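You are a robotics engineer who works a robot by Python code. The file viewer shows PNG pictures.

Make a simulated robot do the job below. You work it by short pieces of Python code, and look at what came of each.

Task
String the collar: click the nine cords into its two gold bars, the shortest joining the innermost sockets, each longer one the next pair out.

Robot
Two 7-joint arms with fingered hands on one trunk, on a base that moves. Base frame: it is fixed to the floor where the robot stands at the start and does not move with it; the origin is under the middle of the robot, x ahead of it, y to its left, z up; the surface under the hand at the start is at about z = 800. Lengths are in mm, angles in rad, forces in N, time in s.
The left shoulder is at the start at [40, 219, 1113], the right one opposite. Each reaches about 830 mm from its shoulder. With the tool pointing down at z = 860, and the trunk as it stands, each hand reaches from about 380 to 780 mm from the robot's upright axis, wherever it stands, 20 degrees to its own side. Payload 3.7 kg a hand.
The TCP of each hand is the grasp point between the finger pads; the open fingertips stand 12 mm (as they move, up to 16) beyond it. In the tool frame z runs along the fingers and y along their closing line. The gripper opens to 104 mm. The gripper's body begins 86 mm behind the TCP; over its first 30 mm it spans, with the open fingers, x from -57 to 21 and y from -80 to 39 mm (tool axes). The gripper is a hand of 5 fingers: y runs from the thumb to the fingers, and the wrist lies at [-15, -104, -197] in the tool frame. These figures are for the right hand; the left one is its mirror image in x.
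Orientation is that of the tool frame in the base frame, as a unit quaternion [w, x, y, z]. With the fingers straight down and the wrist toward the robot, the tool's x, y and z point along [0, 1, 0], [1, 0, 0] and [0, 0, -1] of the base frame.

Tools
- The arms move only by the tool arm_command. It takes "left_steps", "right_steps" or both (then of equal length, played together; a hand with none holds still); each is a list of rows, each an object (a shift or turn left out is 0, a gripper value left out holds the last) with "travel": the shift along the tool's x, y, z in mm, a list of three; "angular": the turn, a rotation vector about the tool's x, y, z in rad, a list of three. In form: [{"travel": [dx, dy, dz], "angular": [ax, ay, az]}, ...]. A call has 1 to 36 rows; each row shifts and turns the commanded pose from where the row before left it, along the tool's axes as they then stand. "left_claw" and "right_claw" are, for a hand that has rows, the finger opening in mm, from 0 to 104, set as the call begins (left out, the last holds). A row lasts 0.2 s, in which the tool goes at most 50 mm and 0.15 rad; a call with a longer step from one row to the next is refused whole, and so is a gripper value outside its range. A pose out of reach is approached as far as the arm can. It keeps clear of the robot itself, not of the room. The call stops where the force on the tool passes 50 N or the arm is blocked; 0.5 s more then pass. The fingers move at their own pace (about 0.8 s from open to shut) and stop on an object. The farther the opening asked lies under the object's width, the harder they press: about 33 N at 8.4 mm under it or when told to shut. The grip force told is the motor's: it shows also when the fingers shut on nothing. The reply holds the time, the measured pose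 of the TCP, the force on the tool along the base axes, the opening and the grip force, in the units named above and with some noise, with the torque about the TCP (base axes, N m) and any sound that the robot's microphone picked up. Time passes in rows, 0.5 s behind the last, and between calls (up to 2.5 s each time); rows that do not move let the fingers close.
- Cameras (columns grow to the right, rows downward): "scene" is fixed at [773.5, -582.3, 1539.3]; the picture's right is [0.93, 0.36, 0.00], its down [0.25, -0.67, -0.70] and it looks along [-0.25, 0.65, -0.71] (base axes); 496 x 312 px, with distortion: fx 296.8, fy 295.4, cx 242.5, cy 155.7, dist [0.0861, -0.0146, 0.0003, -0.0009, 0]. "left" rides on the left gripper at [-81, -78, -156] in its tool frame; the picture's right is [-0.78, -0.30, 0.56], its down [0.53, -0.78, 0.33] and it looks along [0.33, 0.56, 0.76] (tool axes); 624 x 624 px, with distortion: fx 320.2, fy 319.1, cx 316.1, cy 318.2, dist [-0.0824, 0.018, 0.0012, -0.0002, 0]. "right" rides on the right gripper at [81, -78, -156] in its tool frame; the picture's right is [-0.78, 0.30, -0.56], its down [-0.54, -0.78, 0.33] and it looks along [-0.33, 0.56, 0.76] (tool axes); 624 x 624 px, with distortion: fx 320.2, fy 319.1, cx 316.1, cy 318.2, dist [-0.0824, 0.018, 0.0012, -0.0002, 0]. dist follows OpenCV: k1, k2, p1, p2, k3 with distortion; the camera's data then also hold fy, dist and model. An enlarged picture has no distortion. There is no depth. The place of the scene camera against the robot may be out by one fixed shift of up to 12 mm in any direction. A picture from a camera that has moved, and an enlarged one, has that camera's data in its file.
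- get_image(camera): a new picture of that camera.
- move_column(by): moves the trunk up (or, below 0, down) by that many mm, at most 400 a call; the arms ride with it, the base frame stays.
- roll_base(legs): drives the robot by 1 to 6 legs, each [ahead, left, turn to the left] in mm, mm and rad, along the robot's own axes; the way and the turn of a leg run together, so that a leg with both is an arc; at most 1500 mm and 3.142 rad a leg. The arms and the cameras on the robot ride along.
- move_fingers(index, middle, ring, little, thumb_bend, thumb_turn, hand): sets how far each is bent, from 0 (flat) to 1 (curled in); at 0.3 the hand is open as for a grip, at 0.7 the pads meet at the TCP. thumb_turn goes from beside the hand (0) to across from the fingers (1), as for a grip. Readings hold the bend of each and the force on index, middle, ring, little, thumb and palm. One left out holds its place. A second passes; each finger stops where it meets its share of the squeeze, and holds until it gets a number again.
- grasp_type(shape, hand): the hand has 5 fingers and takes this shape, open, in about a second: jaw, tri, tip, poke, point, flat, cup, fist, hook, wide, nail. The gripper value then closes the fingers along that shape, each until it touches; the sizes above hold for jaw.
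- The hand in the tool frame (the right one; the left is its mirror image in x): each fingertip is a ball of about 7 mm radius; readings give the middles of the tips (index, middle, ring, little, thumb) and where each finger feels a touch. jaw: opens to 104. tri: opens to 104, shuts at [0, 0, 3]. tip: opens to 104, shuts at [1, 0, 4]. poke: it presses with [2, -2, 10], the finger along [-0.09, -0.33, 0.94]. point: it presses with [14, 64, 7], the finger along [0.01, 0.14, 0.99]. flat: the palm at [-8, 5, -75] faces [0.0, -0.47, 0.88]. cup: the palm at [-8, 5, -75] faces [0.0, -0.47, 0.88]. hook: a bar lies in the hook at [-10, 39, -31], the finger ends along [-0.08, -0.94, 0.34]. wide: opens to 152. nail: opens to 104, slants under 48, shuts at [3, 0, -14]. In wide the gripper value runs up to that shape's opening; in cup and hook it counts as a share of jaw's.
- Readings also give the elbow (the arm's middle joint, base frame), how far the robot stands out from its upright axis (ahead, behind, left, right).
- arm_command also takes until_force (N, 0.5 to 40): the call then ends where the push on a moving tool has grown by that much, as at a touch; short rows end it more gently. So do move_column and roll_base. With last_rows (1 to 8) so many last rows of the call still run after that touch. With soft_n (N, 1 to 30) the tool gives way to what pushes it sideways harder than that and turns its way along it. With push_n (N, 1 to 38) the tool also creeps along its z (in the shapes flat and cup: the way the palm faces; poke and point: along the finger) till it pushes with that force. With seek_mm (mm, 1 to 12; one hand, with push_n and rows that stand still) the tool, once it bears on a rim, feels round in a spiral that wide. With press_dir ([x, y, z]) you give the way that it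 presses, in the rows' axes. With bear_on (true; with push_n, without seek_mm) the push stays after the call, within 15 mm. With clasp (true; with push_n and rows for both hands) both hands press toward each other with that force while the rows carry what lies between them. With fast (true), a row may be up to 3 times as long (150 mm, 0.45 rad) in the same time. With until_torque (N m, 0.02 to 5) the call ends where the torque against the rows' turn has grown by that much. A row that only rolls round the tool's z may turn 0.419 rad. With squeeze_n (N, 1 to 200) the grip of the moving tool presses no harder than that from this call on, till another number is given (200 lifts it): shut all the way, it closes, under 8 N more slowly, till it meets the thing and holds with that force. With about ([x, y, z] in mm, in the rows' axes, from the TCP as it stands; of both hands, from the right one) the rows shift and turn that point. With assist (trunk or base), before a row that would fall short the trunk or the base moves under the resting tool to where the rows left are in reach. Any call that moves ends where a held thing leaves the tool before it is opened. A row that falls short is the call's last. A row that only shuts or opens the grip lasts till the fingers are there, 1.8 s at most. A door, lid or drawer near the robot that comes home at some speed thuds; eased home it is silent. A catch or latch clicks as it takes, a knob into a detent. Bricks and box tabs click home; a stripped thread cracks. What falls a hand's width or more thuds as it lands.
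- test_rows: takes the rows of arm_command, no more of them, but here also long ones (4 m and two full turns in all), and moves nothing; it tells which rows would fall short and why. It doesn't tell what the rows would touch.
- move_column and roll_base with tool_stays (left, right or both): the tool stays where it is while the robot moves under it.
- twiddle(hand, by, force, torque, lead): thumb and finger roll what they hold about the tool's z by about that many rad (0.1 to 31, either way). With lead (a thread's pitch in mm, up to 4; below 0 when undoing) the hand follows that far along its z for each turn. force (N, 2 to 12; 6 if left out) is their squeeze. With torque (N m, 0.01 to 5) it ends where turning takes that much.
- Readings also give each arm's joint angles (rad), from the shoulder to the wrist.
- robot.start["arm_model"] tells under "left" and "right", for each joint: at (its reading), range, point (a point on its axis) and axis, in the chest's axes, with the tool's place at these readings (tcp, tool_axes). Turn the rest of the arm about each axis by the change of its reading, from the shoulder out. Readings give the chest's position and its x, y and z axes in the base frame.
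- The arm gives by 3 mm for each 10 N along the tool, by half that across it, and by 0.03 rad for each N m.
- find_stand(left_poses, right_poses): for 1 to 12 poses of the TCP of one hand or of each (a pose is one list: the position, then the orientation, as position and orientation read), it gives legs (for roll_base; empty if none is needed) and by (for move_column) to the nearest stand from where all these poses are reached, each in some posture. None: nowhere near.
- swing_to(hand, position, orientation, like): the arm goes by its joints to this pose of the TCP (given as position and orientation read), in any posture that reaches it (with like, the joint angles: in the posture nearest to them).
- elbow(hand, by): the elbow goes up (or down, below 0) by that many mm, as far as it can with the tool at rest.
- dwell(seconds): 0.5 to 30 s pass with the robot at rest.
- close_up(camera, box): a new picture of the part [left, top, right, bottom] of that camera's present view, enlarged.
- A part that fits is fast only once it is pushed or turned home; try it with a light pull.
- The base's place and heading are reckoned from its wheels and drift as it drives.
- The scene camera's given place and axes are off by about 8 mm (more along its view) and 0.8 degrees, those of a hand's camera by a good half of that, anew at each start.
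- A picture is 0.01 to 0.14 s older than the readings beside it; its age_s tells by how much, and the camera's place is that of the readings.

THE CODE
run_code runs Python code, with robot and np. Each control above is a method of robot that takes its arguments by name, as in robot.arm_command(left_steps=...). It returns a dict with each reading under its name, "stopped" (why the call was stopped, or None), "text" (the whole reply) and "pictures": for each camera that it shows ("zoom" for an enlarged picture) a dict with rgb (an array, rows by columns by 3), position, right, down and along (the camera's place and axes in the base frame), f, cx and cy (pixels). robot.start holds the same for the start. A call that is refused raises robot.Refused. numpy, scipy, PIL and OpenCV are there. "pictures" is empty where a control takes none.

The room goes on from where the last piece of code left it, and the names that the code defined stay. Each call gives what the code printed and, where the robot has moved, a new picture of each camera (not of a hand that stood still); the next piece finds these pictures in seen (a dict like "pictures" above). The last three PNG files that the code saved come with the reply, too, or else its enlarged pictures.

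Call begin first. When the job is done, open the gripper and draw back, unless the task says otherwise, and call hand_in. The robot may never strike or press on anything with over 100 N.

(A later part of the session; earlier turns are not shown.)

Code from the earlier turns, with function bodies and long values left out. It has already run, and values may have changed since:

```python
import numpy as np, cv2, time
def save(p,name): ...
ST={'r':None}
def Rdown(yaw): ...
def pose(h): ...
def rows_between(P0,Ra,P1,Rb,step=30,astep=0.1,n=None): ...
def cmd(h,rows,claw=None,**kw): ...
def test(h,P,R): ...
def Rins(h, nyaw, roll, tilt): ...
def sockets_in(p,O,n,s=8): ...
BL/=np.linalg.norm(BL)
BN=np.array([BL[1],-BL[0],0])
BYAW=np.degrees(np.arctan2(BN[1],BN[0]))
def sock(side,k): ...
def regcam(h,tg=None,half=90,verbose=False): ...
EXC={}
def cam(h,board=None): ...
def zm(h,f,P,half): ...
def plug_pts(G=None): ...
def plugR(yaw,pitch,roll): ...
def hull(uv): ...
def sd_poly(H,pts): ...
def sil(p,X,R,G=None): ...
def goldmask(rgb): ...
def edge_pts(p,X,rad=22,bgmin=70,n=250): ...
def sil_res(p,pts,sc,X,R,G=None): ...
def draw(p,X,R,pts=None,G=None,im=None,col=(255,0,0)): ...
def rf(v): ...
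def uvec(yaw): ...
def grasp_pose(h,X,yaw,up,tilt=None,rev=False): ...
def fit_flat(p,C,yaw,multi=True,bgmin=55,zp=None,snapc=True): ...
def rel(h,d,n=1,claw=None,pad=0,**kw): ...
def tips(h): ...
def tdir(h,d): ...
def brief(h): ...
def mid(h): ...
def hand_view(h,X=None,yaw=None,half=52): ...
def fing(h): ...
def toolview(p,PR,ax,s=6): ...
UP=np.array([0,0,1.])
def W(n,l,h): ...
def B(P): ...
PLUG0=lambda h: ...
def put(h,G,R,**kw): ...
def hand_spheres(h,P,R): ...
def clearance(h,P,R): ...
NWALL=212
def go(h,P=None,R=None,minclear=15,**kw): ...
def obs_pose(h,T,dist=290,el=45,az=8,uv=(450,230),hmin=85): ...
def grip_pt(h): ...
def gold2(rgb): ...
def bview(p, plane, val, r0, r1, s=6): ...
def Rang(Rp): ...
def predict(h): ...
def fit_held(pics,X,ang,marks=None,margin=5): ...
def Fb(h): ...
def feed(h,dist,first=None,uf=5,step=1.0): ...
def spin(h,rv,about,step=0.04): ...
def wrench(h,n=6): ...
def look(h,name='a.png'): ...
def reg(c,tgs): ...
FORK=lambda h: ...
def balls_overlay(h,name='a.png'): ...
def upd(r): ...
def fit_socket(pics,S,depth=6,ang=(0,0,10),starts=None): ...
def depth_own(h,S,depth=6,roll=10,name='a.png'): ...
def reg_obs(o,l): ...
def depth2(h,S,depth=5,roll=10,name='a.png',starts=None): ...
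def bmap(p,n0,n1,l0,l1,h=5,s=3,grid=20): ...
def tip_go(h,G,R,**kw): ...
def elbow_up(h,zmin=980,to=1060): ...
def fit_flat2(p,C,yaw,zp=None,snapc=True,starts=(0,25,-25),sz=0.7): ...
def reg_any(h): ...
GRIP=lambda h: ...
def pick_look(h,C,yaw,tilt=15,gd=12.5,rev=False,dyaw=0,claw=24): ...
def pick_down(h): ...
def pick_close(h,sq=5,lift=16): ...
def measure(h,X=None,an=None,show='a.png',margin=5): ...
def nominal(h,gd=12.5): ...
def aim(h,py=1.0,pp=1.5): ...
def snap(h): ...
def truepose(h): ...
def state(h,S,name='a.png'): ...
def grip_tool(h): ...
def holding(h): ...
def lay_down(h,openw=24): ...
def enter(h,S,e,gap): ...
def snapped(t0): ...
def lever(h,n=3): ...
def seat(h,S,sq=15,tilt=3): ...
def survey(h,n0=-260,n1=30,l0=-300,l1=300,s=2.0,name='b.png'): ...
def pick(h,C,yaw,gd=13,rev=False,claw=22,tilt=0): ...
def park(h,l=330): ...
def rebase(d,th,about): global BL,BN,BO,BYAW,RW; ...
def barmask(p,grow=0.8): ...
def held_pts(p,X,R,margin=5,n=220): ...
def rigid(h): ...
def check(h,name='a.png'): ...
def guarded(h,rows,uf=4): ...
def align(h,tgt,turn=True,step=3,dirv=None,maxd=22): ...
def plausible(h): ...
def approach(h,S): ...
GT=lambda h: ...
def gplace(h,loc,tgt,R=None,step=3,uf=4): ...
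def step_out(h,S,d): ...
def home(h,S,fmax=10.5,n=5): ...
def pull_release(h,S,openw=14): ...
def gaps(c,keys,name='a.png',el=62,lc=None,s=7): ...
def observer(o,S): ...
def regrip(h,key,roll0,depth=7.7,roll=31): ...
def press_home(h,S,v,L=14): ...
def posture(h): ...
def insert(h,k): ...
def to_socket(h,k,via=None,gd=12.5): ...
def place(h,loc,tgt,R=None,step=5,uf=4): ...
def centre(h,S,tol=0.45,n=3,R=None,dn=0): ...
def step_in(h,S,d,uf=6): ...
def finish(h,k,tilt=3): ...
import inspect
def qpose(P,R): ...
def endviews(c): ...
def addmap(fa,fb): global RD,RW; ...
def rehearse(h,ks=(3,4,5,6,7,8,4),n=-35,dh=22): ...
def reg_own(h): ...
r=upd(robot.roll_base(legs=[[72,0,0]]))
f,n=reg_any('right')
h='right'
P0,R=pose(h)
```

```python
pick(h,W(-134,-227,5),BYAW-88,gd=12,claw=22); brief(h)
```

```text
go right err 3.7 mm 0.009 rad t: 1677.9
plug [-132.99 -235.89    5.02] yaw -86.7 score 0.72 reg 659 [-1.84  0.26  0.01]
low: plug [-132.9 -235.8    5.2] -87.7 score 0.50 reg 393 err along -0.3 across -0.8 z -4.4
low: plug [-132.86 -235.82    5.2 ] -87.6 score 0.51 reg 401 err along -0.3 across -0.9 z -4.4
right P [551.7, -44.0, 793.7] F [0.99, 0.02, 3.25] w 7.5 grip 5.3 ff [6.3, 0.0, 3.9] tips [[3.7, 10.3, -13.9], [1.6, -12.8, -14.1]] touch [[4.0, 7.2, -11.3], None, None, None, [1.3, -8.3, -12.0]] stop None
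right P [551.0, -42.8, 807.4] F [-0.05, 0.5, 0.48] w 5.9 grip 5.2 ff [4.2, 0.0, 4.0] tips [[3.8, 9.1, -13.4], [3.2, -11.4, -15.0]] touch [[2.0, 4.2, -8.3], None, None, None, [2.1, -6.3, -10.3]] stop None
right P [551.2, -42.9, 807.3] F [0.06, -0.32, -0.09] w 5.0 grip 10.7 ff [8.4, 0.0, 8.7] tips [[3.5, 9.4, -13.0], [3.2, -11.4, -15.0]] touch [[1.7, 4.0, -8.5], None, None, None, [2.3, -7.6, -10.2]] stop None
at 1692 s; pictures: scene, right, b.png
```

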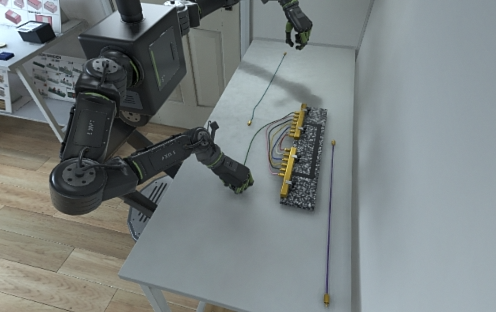

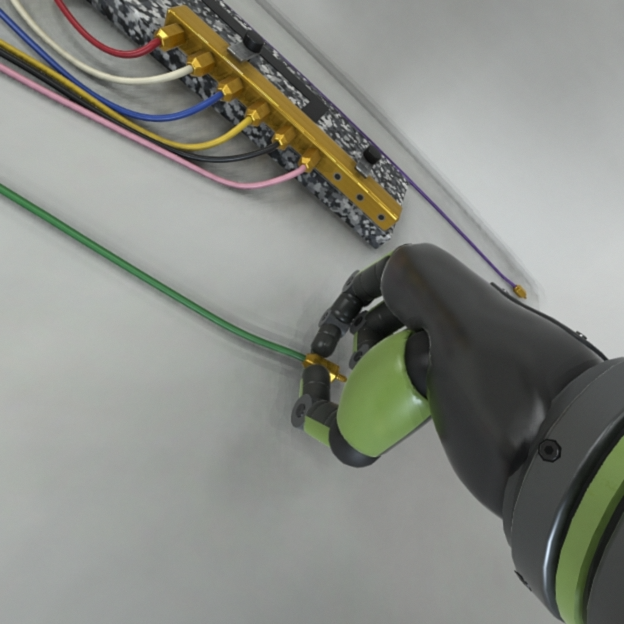

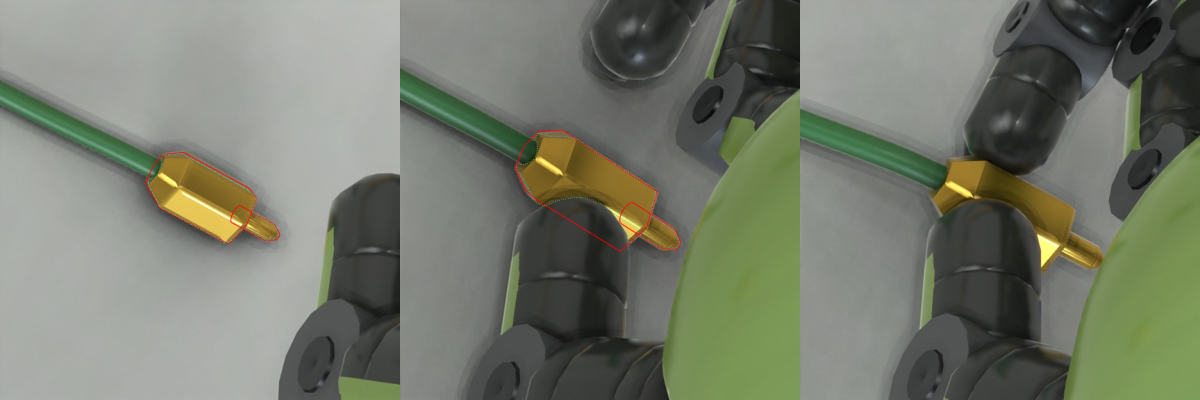

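```python
put(h,W(-145,-195,30),Rins(h,BYAW-75,0,0),step=10,astep=0.08,fix=0)
put(h,W(-130,-180,35),Rins(h,BYAW-50,0,0),step=10,astep=0.08,fix=0)
S=to_socket(h,6,via=W(-95,-177,42),gd=11.5)
```

```text
right P [625.4, 20.4, 833.4] F [0.04, 0.06, -0.18] w 4.4 grip 10.3 ff [9.5, 0.0, 8.9] tips [[4.6, 9.2, -12.9], [3.9, -11.2, -14.8]] touch [[2.6, 3.9, -8.0], None, None, None, [2.7, -5.5, -11.3]] stop None
tip [ -31.58 -175.91   40.71] ypr [-1.24  1.01 21.53] inl [144, 93] reg 922 280 in tool [ -7.23  -0.56 -10.37] [-0.99 -0.03 -0.13]
plausible True [1.072, 0.349, -1.058, 1.173, 1.976, -0.745, -1.047] [1.162, 0.888, -1.398, 1.283, 2.496, -1.211, -1.525]
at 1705 s; pictures: scene, right, left, a.png
```

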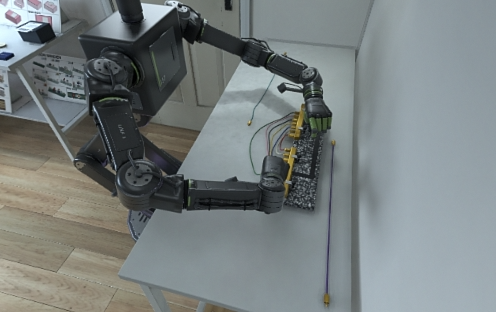

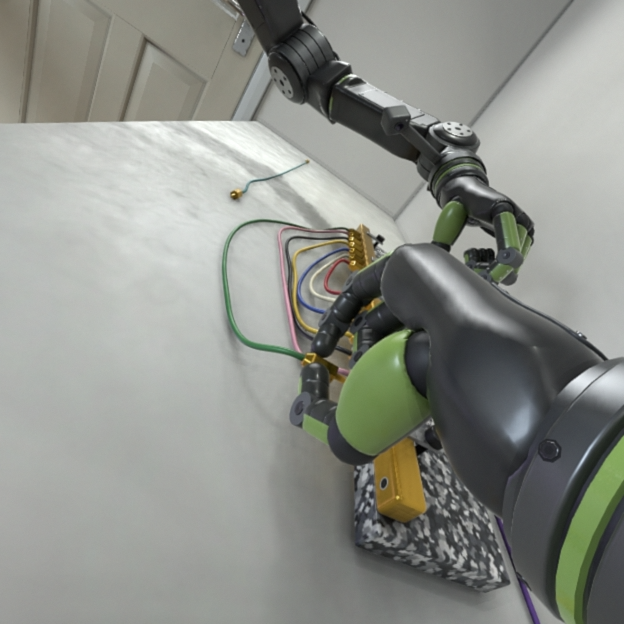

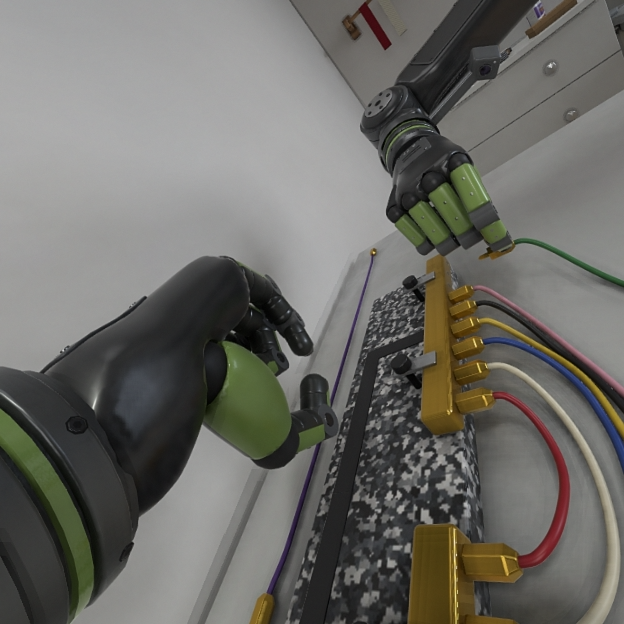

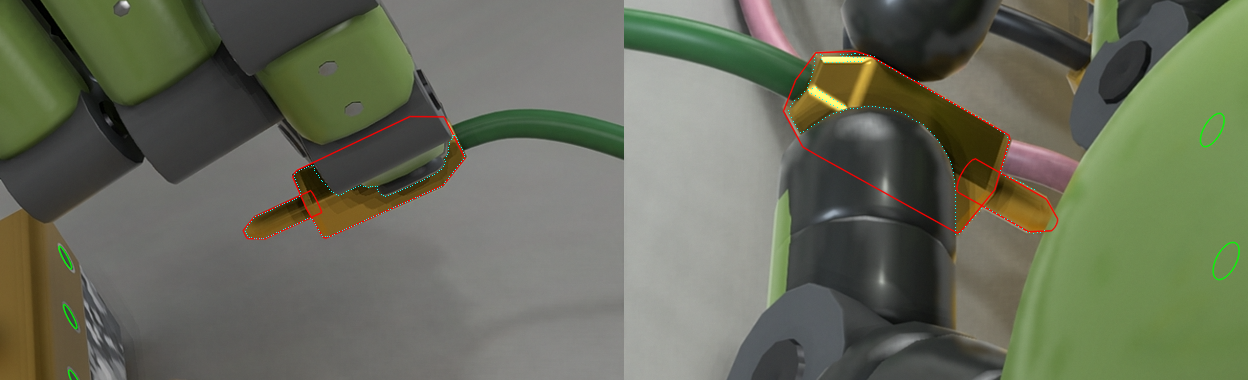

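```python
insert(h,6)
```

```text
rigid tip [ -15.16 -175.18   31.94] ypr [-0.73  1.53 21.28] agree [53, 63]
tip [-4.33  0.02  0.61] F [ 0.12  0.02 -0.54]
feed 7.834415488541897 TCP [ -14.78 -170.73   19.9 ] F [-0.64  0.15 -1.62] tips [[3.5, 9.0, -13.4], [3.0, -12.0, -14.9]] ff [10.6, 0.0, 0.0, 10.1] stopped in row 12 (right hand): the force on the tool change []
if no slip: tip [2.05 0.05 0.54] ypr [-0.24  2.39 21.27] 337
 step [-17.76  -0.1   -0.29] F [-4.25  0.57 -2.1 ] ff 16.6 16.5 
 step [-17.26  -0.26   0.14] F [-6.1   0.3  -1.12] ff 16.3 16.7 
grip pt [-16.63   0.42   0.34] F [-1.59  3.3  -3.46]
 step [-16.62   0.44   0.33] F [-3.27  3.19 -2.07] ff 17.9 15.9 
 step [-15.79   0.61   0.31] F [-5.16  3.62 -1.61] ff 18.3 15.3 
 step [-14.95   0.29   0.03] F [-7.38  3.69 -0.85] ff 18.9 15.2 
 step [-13.75   0.35  -0.29] F [-6.36  3.39 -2.17] ff 19.1 15.8 
   >> heard: snap
 step [-12.1   0.2   0.1] F [-6.14  3.12 -2.04] ff 18.5 16.3 
SNAP lever [0.57 2.18 1.37]
 step [-10.8    0.06  -0.06] F [-8.34  3.54 -1.9 ] ff 19.5 16.1 
 step [-9.68  0.1   0.08] F [-8.79  3.5  -1.58] ff 19.7 16.7 
 step [-9.72  0.11  0.07] F [-12.1    4.04  -1.16] ff 20.6 17.1 
unload [0.] open [ 0.15  0.58 -0.31] [0.0, 0.1, 0.1, 0.0, 0.0, 0.1]
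at 1741 s; pictures: scene, right, a.png
```

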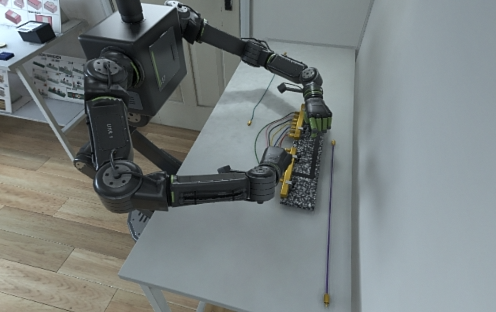

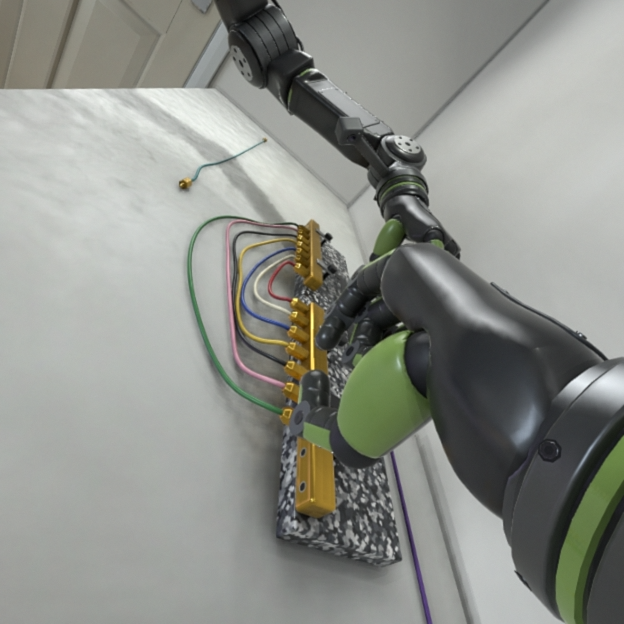

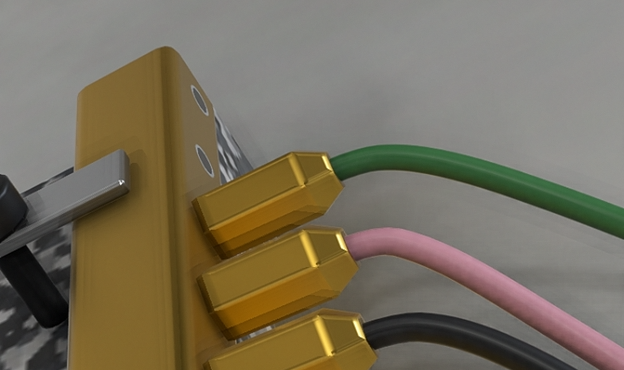

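```python
park('left'); park('right')
gaps('left',[(1,5),(1,6)],'a.png'); park('left')
gaps('right',[(-1,5),(-1,6)],'c.png'); park('right')
h='right'; R=Rins(h,BYAW-86,0,0)
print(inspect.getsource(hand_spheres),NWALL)
for G in (W(151,-470,5),W(151,-470,75)):
    P=G-R@PLUG0(h); print(B(G),clearance(h,P,R),test(h,P,R)['text'][:400].split('\nright fingertips')[0])
print(robot.find_stand(right_poses=[qpose(W(151,-470,z)-R@GRIP('right'),R) for z in (5,75)])['text'])
```

```text
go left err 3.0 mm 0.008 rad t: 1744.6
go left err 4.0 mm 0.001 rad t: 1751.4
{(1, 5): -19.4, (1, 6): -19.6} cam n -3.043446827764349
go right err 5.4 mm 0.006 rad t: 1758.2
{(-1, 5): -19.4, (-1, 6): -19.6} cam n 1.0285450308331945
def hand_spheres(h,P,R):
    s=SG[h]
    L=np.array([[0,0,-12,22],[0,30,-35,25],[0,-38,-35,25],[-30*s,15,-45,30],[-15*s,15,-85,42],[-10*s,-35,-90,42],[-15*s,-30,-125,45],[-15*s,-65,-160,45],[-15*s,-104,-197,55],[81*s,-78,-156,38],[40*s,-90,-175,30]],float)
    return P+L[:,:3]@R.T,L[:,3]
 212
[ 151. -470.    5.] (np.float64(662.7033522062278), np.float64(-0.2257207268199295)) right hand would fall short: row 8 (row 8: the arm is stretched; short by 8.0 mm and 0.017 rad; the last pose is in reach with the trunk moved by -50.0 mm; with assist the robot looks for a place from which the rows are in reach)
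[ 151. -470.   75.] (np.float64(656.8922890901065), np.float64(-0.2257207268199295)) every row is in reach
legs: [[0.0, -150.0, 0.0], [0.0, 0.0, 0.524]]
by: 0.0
at 1762 s; pictures: scene, right, left, a.png, c.png
```

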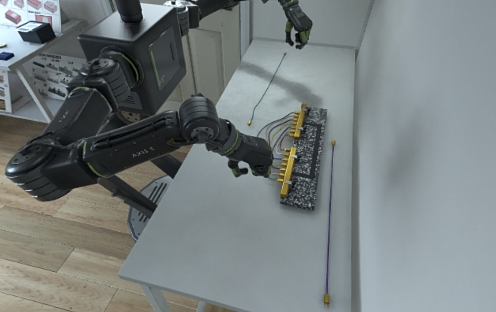

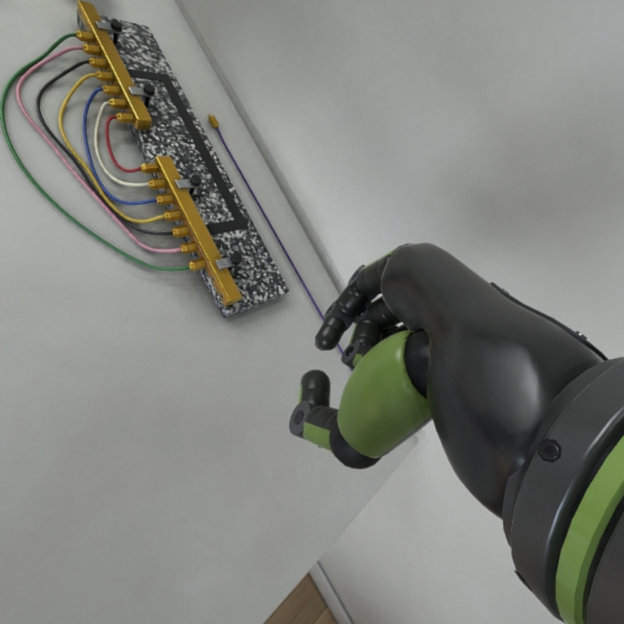

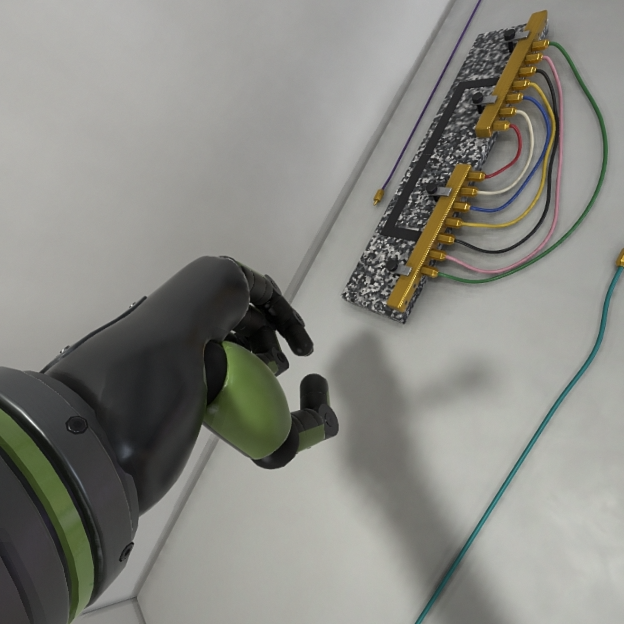

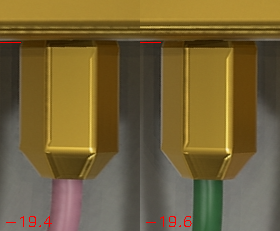

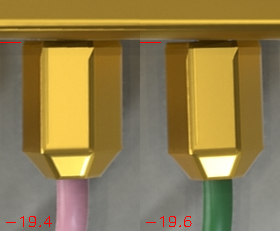

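```python
park('left',l=450)
r=upd(robot.roll_base(legs=[[-110,60,0]])); print(r['stopped'],r['robot x, y, heading'])
h='right'; R=Rins(h,BYAW-90,0,0)
for G in (W(-176,108,75),W(-176,108,5),W(-255,40,25),W(-255,-150,25),W(-240,-330,25)):
    print(B(G),test(h,G-R@PLUG0(h),R)['text'][:300].split('\nright fingertips')[0])
pick(h,W(-176,108,5),BYAW-92,gd=11.5,claw=22); brief(h)
```

```text
go left err 3.7 mm 0.004 rad t: 1764.0
None [10.9, 196.6, 0.113]
[-176.  108.   75.] every row is in reach
[-176.  108.    5.] every row is in reach
[-255.   40.   25.] every row is in reach
[-255. -150.   25.] every row is in reach
[-240. -330.   25.] every row is in reach
plug [-177.34   90.79    5.04] yaw -92.4 score 0.72 reg 573 [ 0.33 -4.9   2.49]
low: plug [-177.32   90.99    5.21] -93.2 score 0.50 reg 286 err along -0.2 across -0.7 z -4.9
right P [473.0, 281.0, 793.6] F [0.48, -0.1, 2.87] w 7.4 grip 4.5 ff [6.1, 0.0, 4.7] tips [[4.5, 8.6, -14.0], [3.1, -13.4, -14.7]] touch [[5.5, 6.9, -10.3], None, None, None, [3.0, -8.6, -11.7]] stop None
right P [473.5, 280.8, 807.5] F [0.12, -0.47, -0.18] w 5.9 grip 5.1 ff [4.3, 0.0, 4.1] tips [[3.9, 8.9, -12.8], [1.7, -13.4, -14.9]] touch [[0.7, 4.7, -8.4], None, None, None, [0.9, -7.8, -11.2]] stop None
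right P [473.7, 280.8, 807.5] F [0.23, 0.08, 0.17] w 5.3 grip 10.1 ff [8.6, 0.0, 8.7] tips [[4.7, 8.0, -13.8], [3.1, -11.8, -15.3]] touch [[2.5, 3.8, -9.7], None, None, None, [4.0, -6.9, -10.7]] stop None
at 1782 s; pictures: scene, right, left, b.png
```

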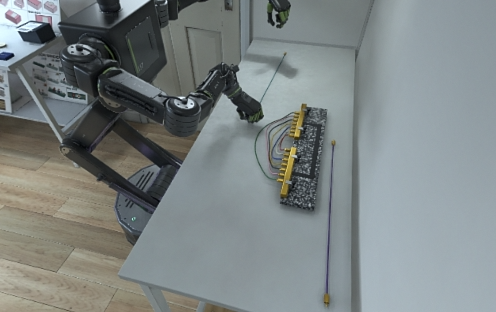

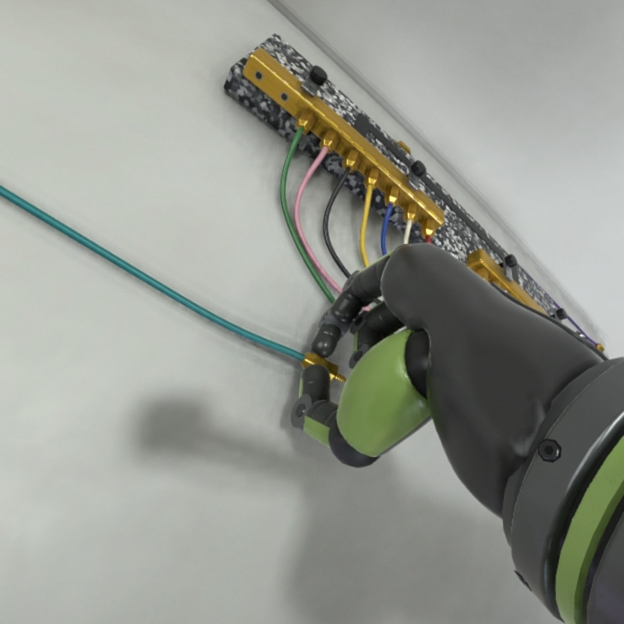

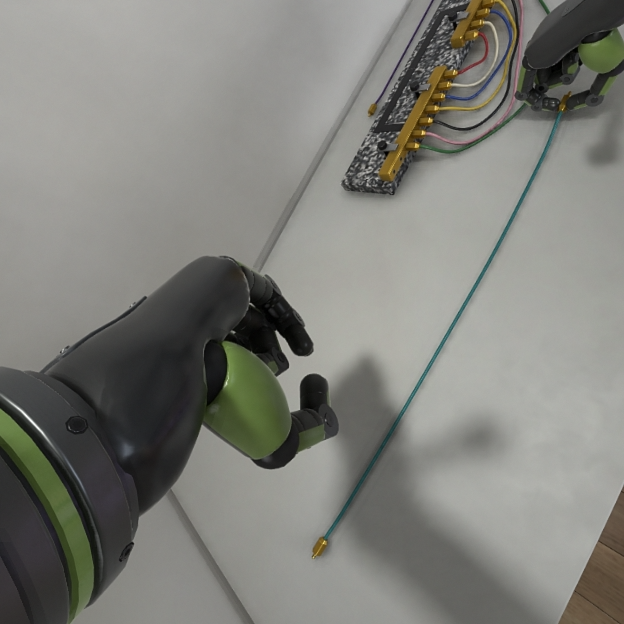

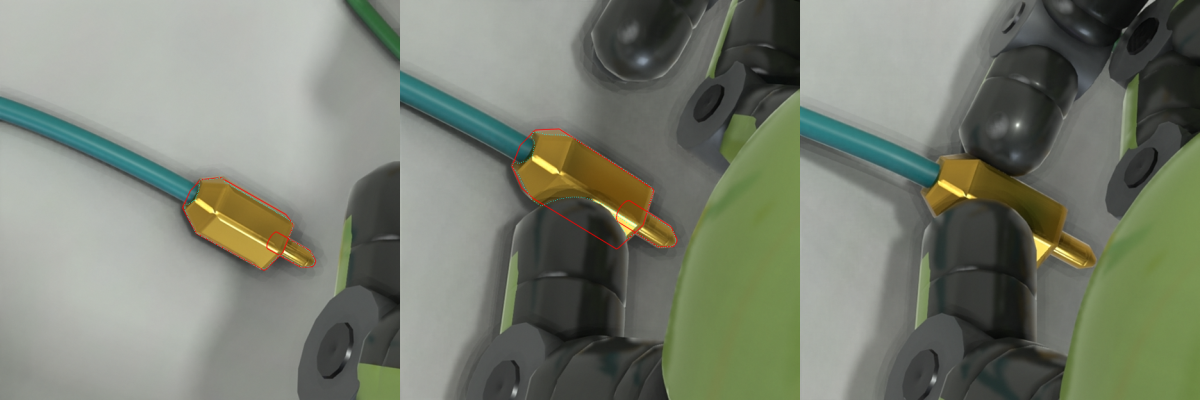

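```python
for G in (W(-265,70,22),W(-275,-130,22),W(-262,-320,20)): put(h,G,R,step=12,fix=0)
lay_down(h)
go('right',W(-150,-250,210),Rdown(BYAW+40),fix=0); elbow_up(h)
f=survey('right',-340,240,-560,400,s=1.2)
```

```text
go right err 4.3 mm 0.005 rad t: 1792.2
down [-261.6  -318.49    2.98] True
go right err 5.4 mm 0.008 rad t: 1801.6
at 1802 s; pictures: scene, right, b.png
```

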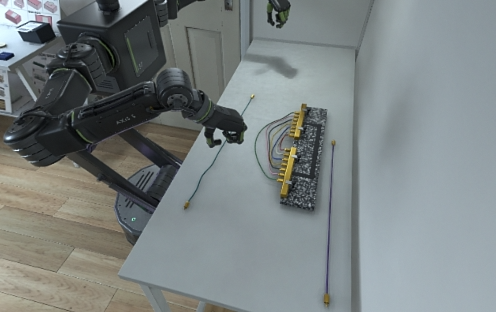

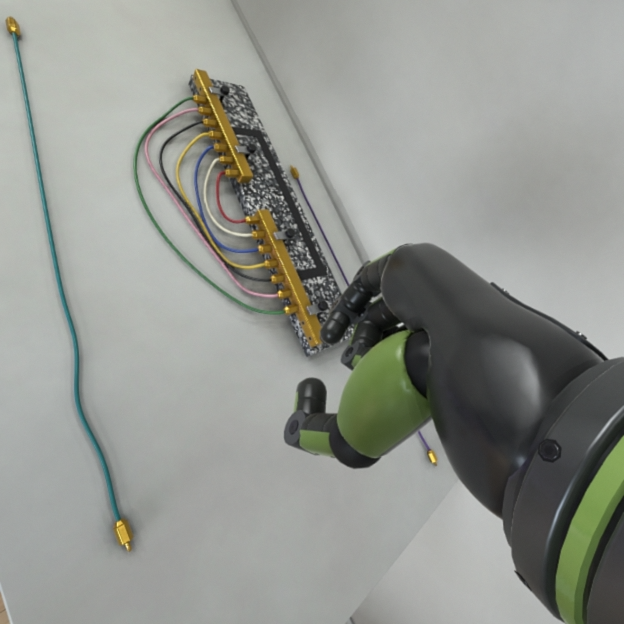

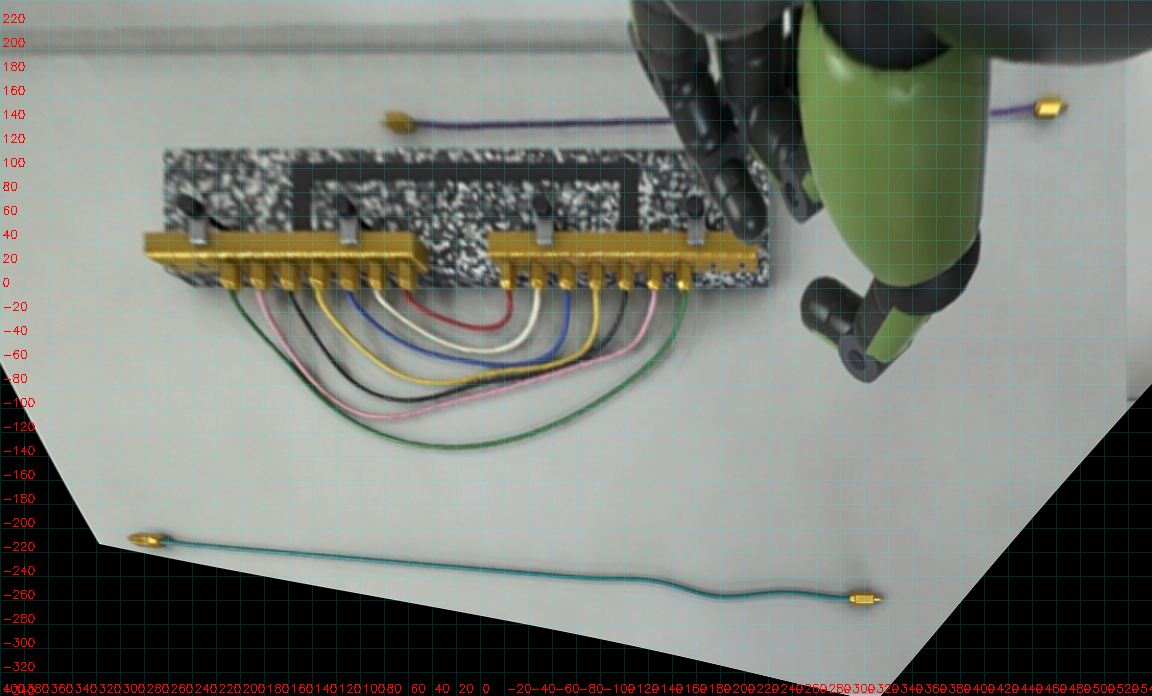

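```python
go('right',W(-190,-330,210),Rdown(BYAW+25),fix=0)
r=upd(robot.roll_base(legs=[[0,-185,0],[113,0,0]])); print(r['stopped'],r['robot x, y, heading'])
R=Rins(h,BYAW-86,0,0)
go(h,W(70,-475,110),R,fix=0); elbow_up(h); cmd(h,[{}]*2)
f,n=reg_any(h); print(n,EXC[h]); p=zm(h,f,W(151,-474,5),52)
X,yaw,sc,im=fit_flat2(p,W(151,-474,5),BYAW-86); print(B(X),yaw-BYAW,sc)
save(im,'a.png'); save(bmap(f,40,260,-580,-220,s=3),'b.png')
```

```text
None [144.5, 23.4, 0.12]
0 [0. 0. 0. 0. 0. 0.]
[ 157.58 -483.03    5.2 ] -88.64139573274012 0.5227272727272727
at 1809 s; pictures: scene, right, left, a.png, b.png
```

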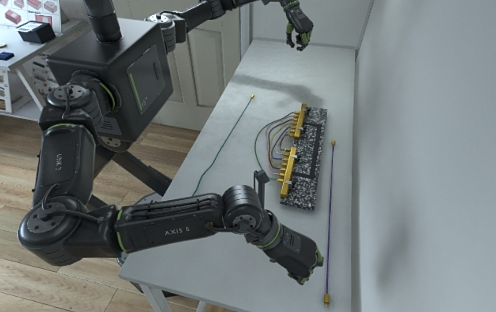

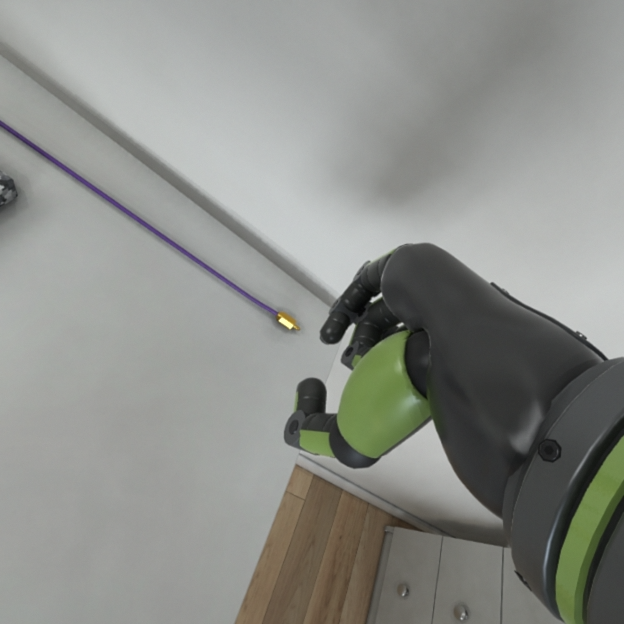

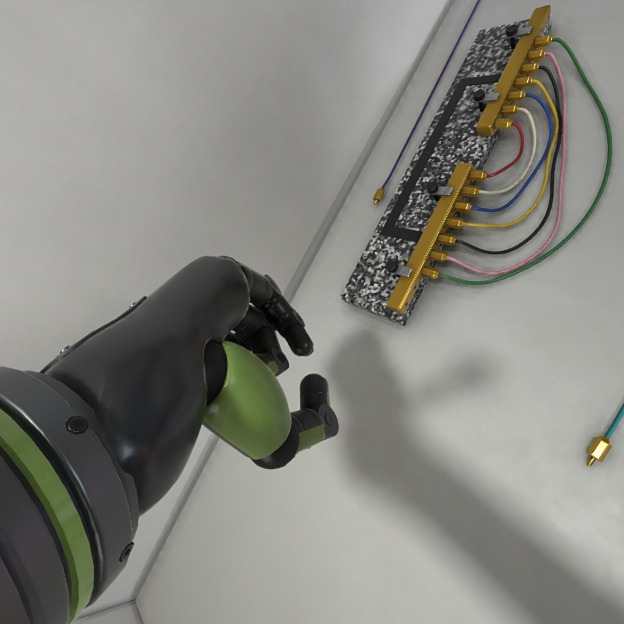

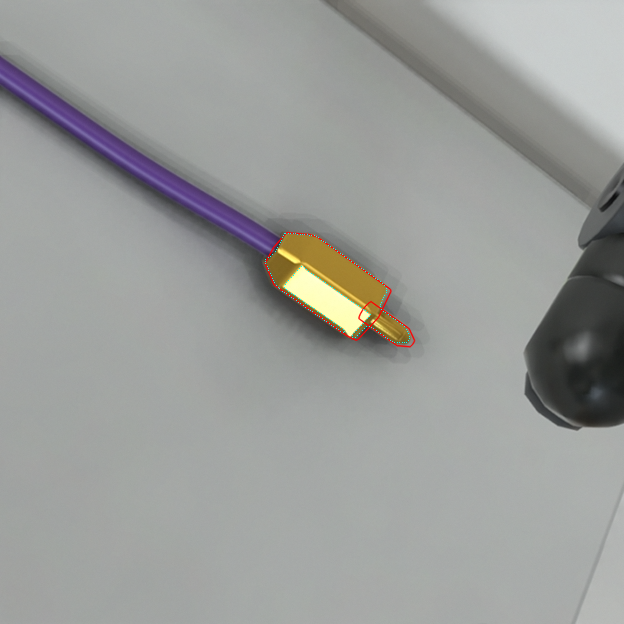

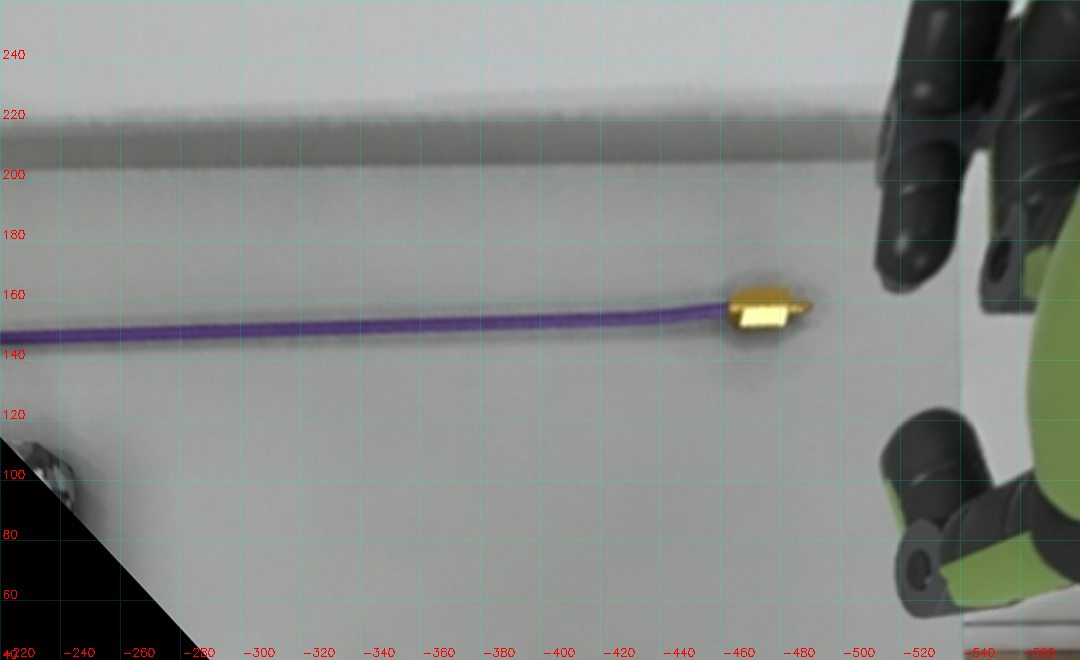

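```python
Xp=X.copy()
r=upd(robot.grasp_type(shape='point',hand='right')); print(r['right_fingertips'])
tipL=np.array(r['right_fingertips'][0]); Rp_=Rdown(BYAW)
cp=B(Xp); tgt=W(cp[0]+18,cp[1]+12,45)
print(test(h,tgt-Rp_@tipL-UP*37,Rp_)['text'][:200])
go(h,W(cp[0]-10,cp[1]+12,70)-Rp_@tipL,Rp_,fix=0)
P0,Ra=pose(h); guarded(h,rows_between(P0,Ra,tgt-Rp_@tipL,Rp_,5,0.04),3)
P0,Ra=pose(h); print(B(P0+Ra@tipL)); f=cam(h); save(zm(h,f,Xp+UP*15,90),'a.png')
```

```text
[[13.3, 65.2, -0.7], [-9.6, -7.2, -55.1], [-24.7, -11.5, -57.2], [-37.6, -9.6, -63.1], [18.5, 33.3, -27.3]]
every row is in reach
right fingertips at the last pose, as now bent (base frame): [[878.0, -255.0, 812.0], [809.0, -286.0, 866.0], [807.0, -302.0, 868.0], [809.0, -314.0, 874.0], [846.0, -254.0, 838.
[ 174.77 -472.12   44.05]
at 1814 s; pictures: scene, right, a.png
```

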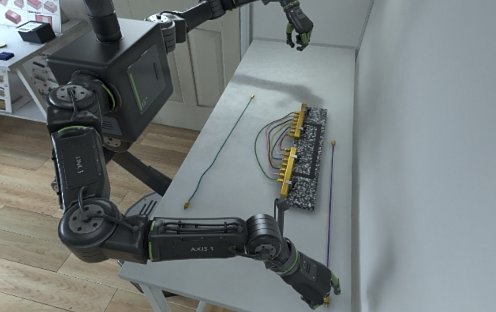

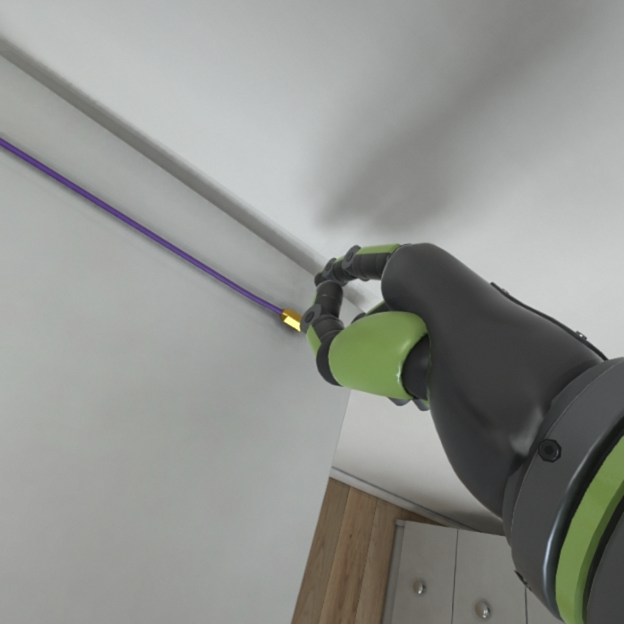

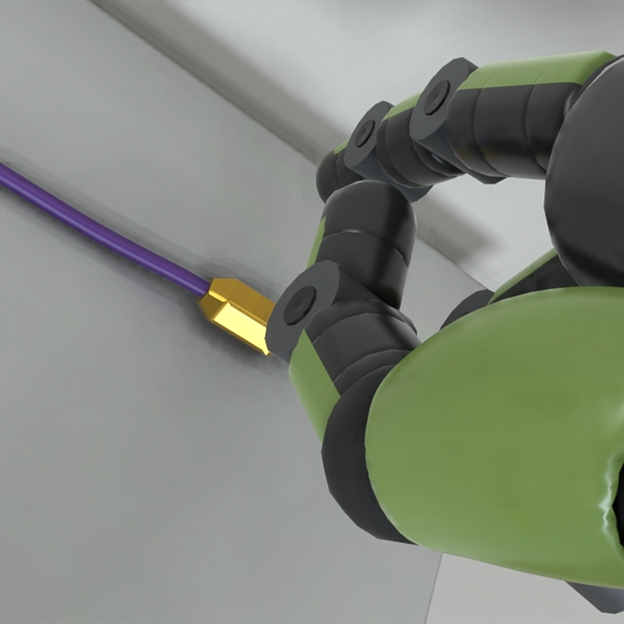

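```python
rel(h,[0,0,-28],n=7,until_force=2.5); print(ST['r']['stopped'])
rel(h,[0,0,-14],n=14,until_force=2); P0,Ra=pose(h); print(B(P0+Ra@tipL),ST['r']['stopped'],Fb(h))
rel(h,[0,0,2.0],pad=2); print(Fb(h))
r=rel(h,-30*BN+3*BL,n=10,until_force=4,pad=1); print(r['stopped']); P0,Ra=pose(h); print(B(P0+Ra@tipL),Fb(h))
f=cam(h); save(zm(h,f,P0+Ra@tipL,70),'a.png')
```

```text
None
[ 175.56 -471.2     4.43] None [ 0.19 -1.12  1.8 ]
[0.06 0.06 0.79]
None
[ 145.27 -469.6     4.66] [-0.07  0.31 -0.1 ]
at 1822 s; pictures: scene, right, a.png
```

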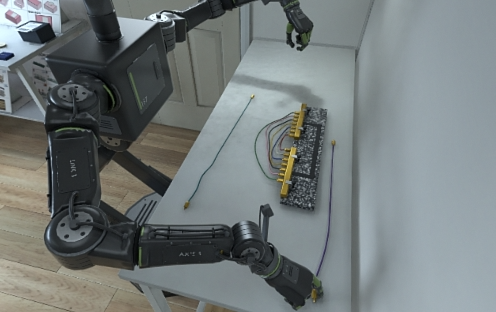

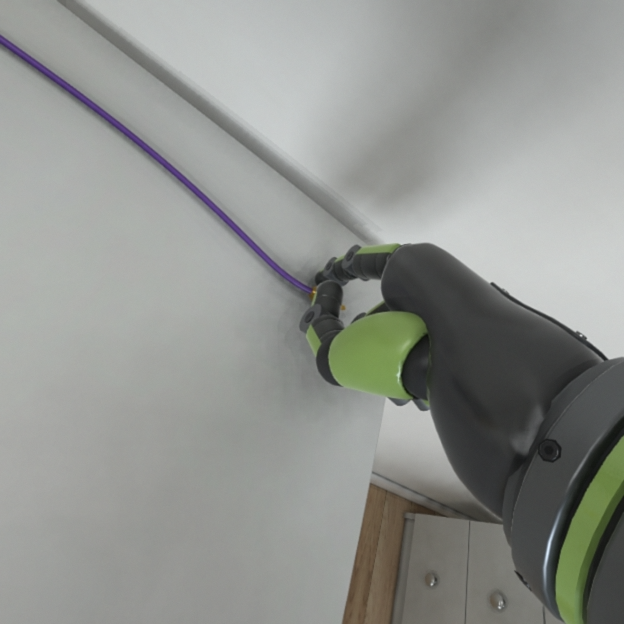

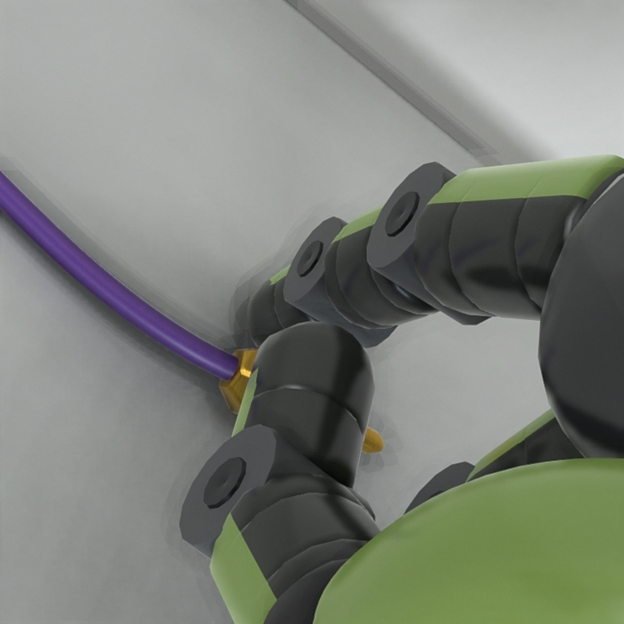

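```python
r=rel(h,-30*BN+3*BL,n=10,until_force=4,pad=1); print(r['stopped']); P0,Ra=pose(h); ct=B(P0+Ra@tipL); print(ct,Fb(h))
rel(h,4*BN,n=2); rel(h,[0,0,40],n=4); rel(h,-50*BN+60*UP,n=4)
r=upd(robot.grasp_type(shape='nail',hand='right')); cmd(h,[{}]*4,claw=22)
C=W(ct[0]-13,ct[1]-3,5)
im=pick_look(h,C,BYAW-86,tilt=0,gd=11.5,claw=22); save(im,'a.png')
```

```text
None
[ 116.73 -466.57    4.36] [ 0.3  -0.03  0.9 ]
plug [ 101.58 -476.45    5.15] yaw -85.9 score 0.58 reg 0 [0. 0. 0.]
at 1833 s; pictures: scene, right, a.png
```

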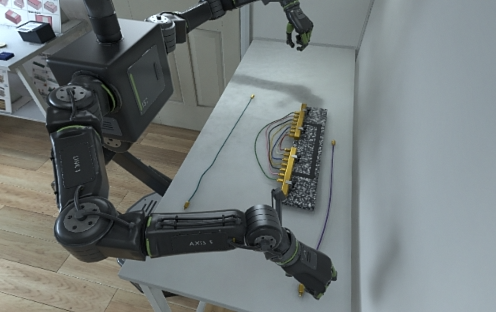

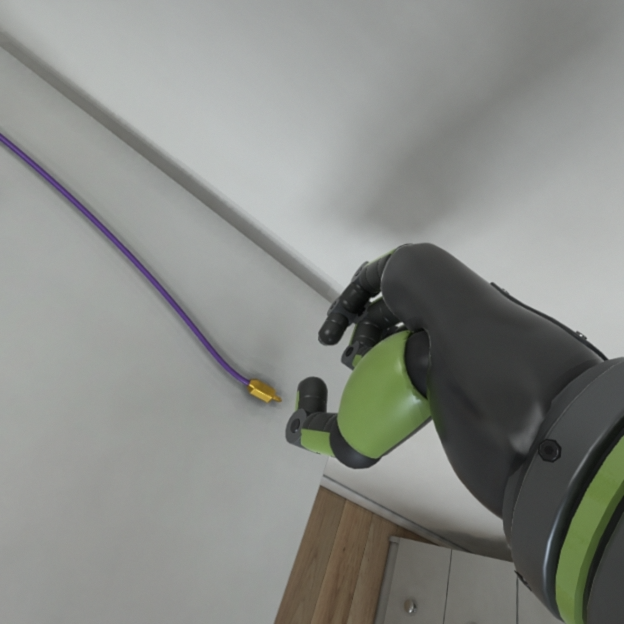

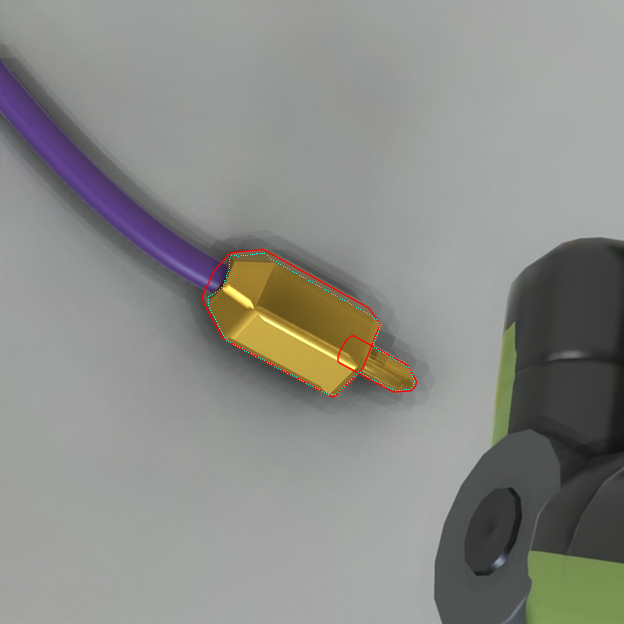

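```python
pick(h,W(101.5,-467,5),BYAW-86,gd=10,claw=22); brief(h)
```

```text
plug [ 101.97 -477.49    5.16] yaw -86.2 score 0.60 reg 0 [0. 0. 0.]
low: plug [ 100.92 -475.88    5.21] -85.6 score 0.57 reg 0 err along -2.2 across -0.2 z -4.6
low: plug [ 101.12 -476.49    5.21] -85.7 score 0.58 reg 0 err along 0.0 across 0.6 z -5.1
right P [805.2, -260.6, 793.1] F [0.4, -0.04, 3.08] w 8.4 grip 5.2 ff [5.0, 0.1, 3.8] tips [[3.7, 9.8, -14.0], [3.2, -13.2, -14.3]] touch [[4.6, 7.1, -11.7], None, None, None, [3.1, -6.3, -12.3]] stop None
right P [805.9, -263.0, 808.3] F [-0.29, -0.14, 0.13] w 6.1 grip 4.5 ff [3.9, 0.1, 4.1] tips [[3.5, 9.1, -14.3], [3.4, -11.1, -15.4]] touch [[0.9, 4.3, -9.2], None, None, None, [0.7, -7.0, -9.9]] stop None
right P [806.0, -262.8, 808.5] F [0.26, 0.25, 0.07] w 5.3 grip 9.9 ff [8.8, 0.1, 9.3] tips [[4.1, 9.0, -12.5], [3.4, -11.1, -15.4]] touch [[1.9, 3.5, -9.0], None, None, None, [2.4, -7.1, -10.1]] stop None
at 1848 s; pictures: scene, right, b.png
```

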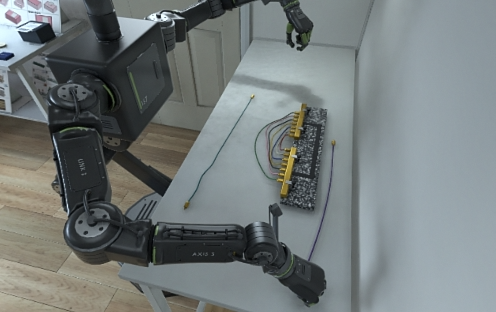

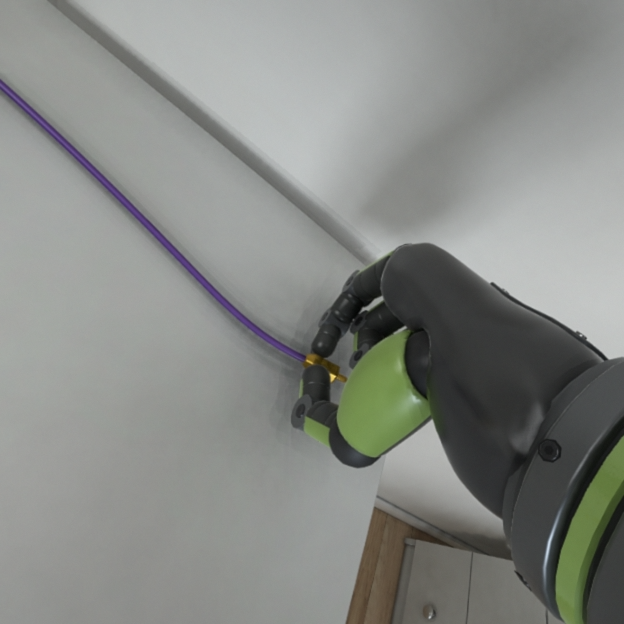

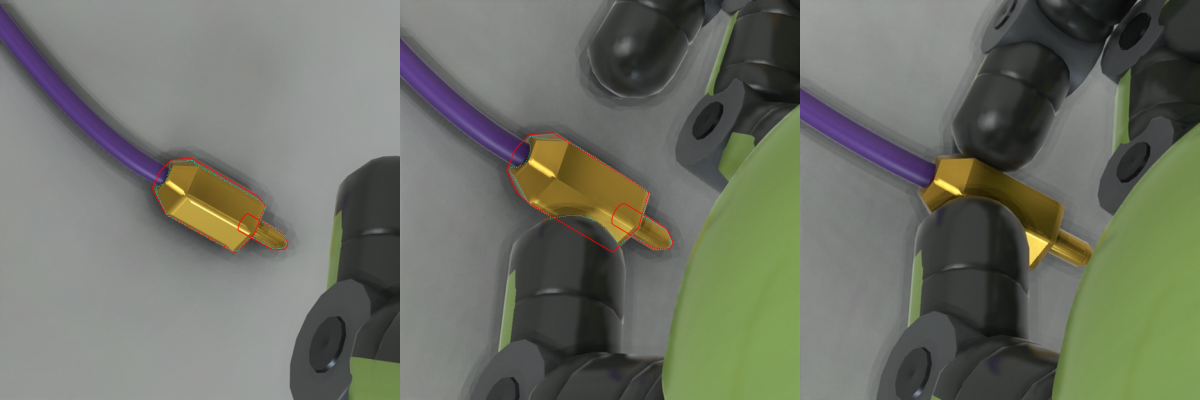

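```python
R=Rins(h,BYAW-86,0,0)
for G in (W(125,-465,150),W(125,-455,300),W(120,-440,400),W(100,-420,480)):
    print(B(G),test(h,G-R@PLUG0(h),R)['text'][:300].split('\nright fingertips')[0])
put(h,W(125,-465,150),R,step=14,fix=0); put(h,W(125,-455,280),R,step=14,fix=0); brief(h)
r=upd(robot.move_column(by=115)); print(r['stopped'],r['trunk travel left (down, up)']); brief(h); print(B(grip_pt(h)))
for G in (W(120,-440,500),W(90,-420,600),W(-140,-330,600)):
    print(B(G),test(h,G-R@PLUG0(h),R)['text'][:300].split('\nright fingertips')[0])
```

```text
[ 125. -465.  150.] every row is in reach
[ 125. -455.  300.] every row is in reach
[ 120. -440.  400.] every row is in reach
[ 100. -420.  480.] every row is in reach
right P [830.5, -245.8, 1072.0] F [0.1, 0.2, 0.6] w 5.1 grip 9.8 ff [8.9, 0.0, 8.3] tips [[5.0, 8.2, -13.6], [3.9, -11.5, -15.0]] touch [[3.6, 3.4, -9.2], None, None, None, [2.8, -6.2, -10.6]] stop None
None [-464.0, 7.0]
right P [830.6, -246.4, 1188.0] F [-0.2, -0.2, 0.4] w 5.0 grip 9.8 ff [10.0, 0.1, 9.6] tips [[3.5, 8.4, -14.1], [3.9, -11.5, -15.0]] touch [[3.6, 2.7, -8.1], None, None, None, [1.7, -6.9, -11.3]] stop None
[ 125.81 -453.89  395.2 ]
[ 120. -440.  500.] every row is in reach
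[  90. -420.  600.] every row is in reach
[-140. -330.  600.] every row is in reach
at 1855 s; pictures: scene, right, left
```

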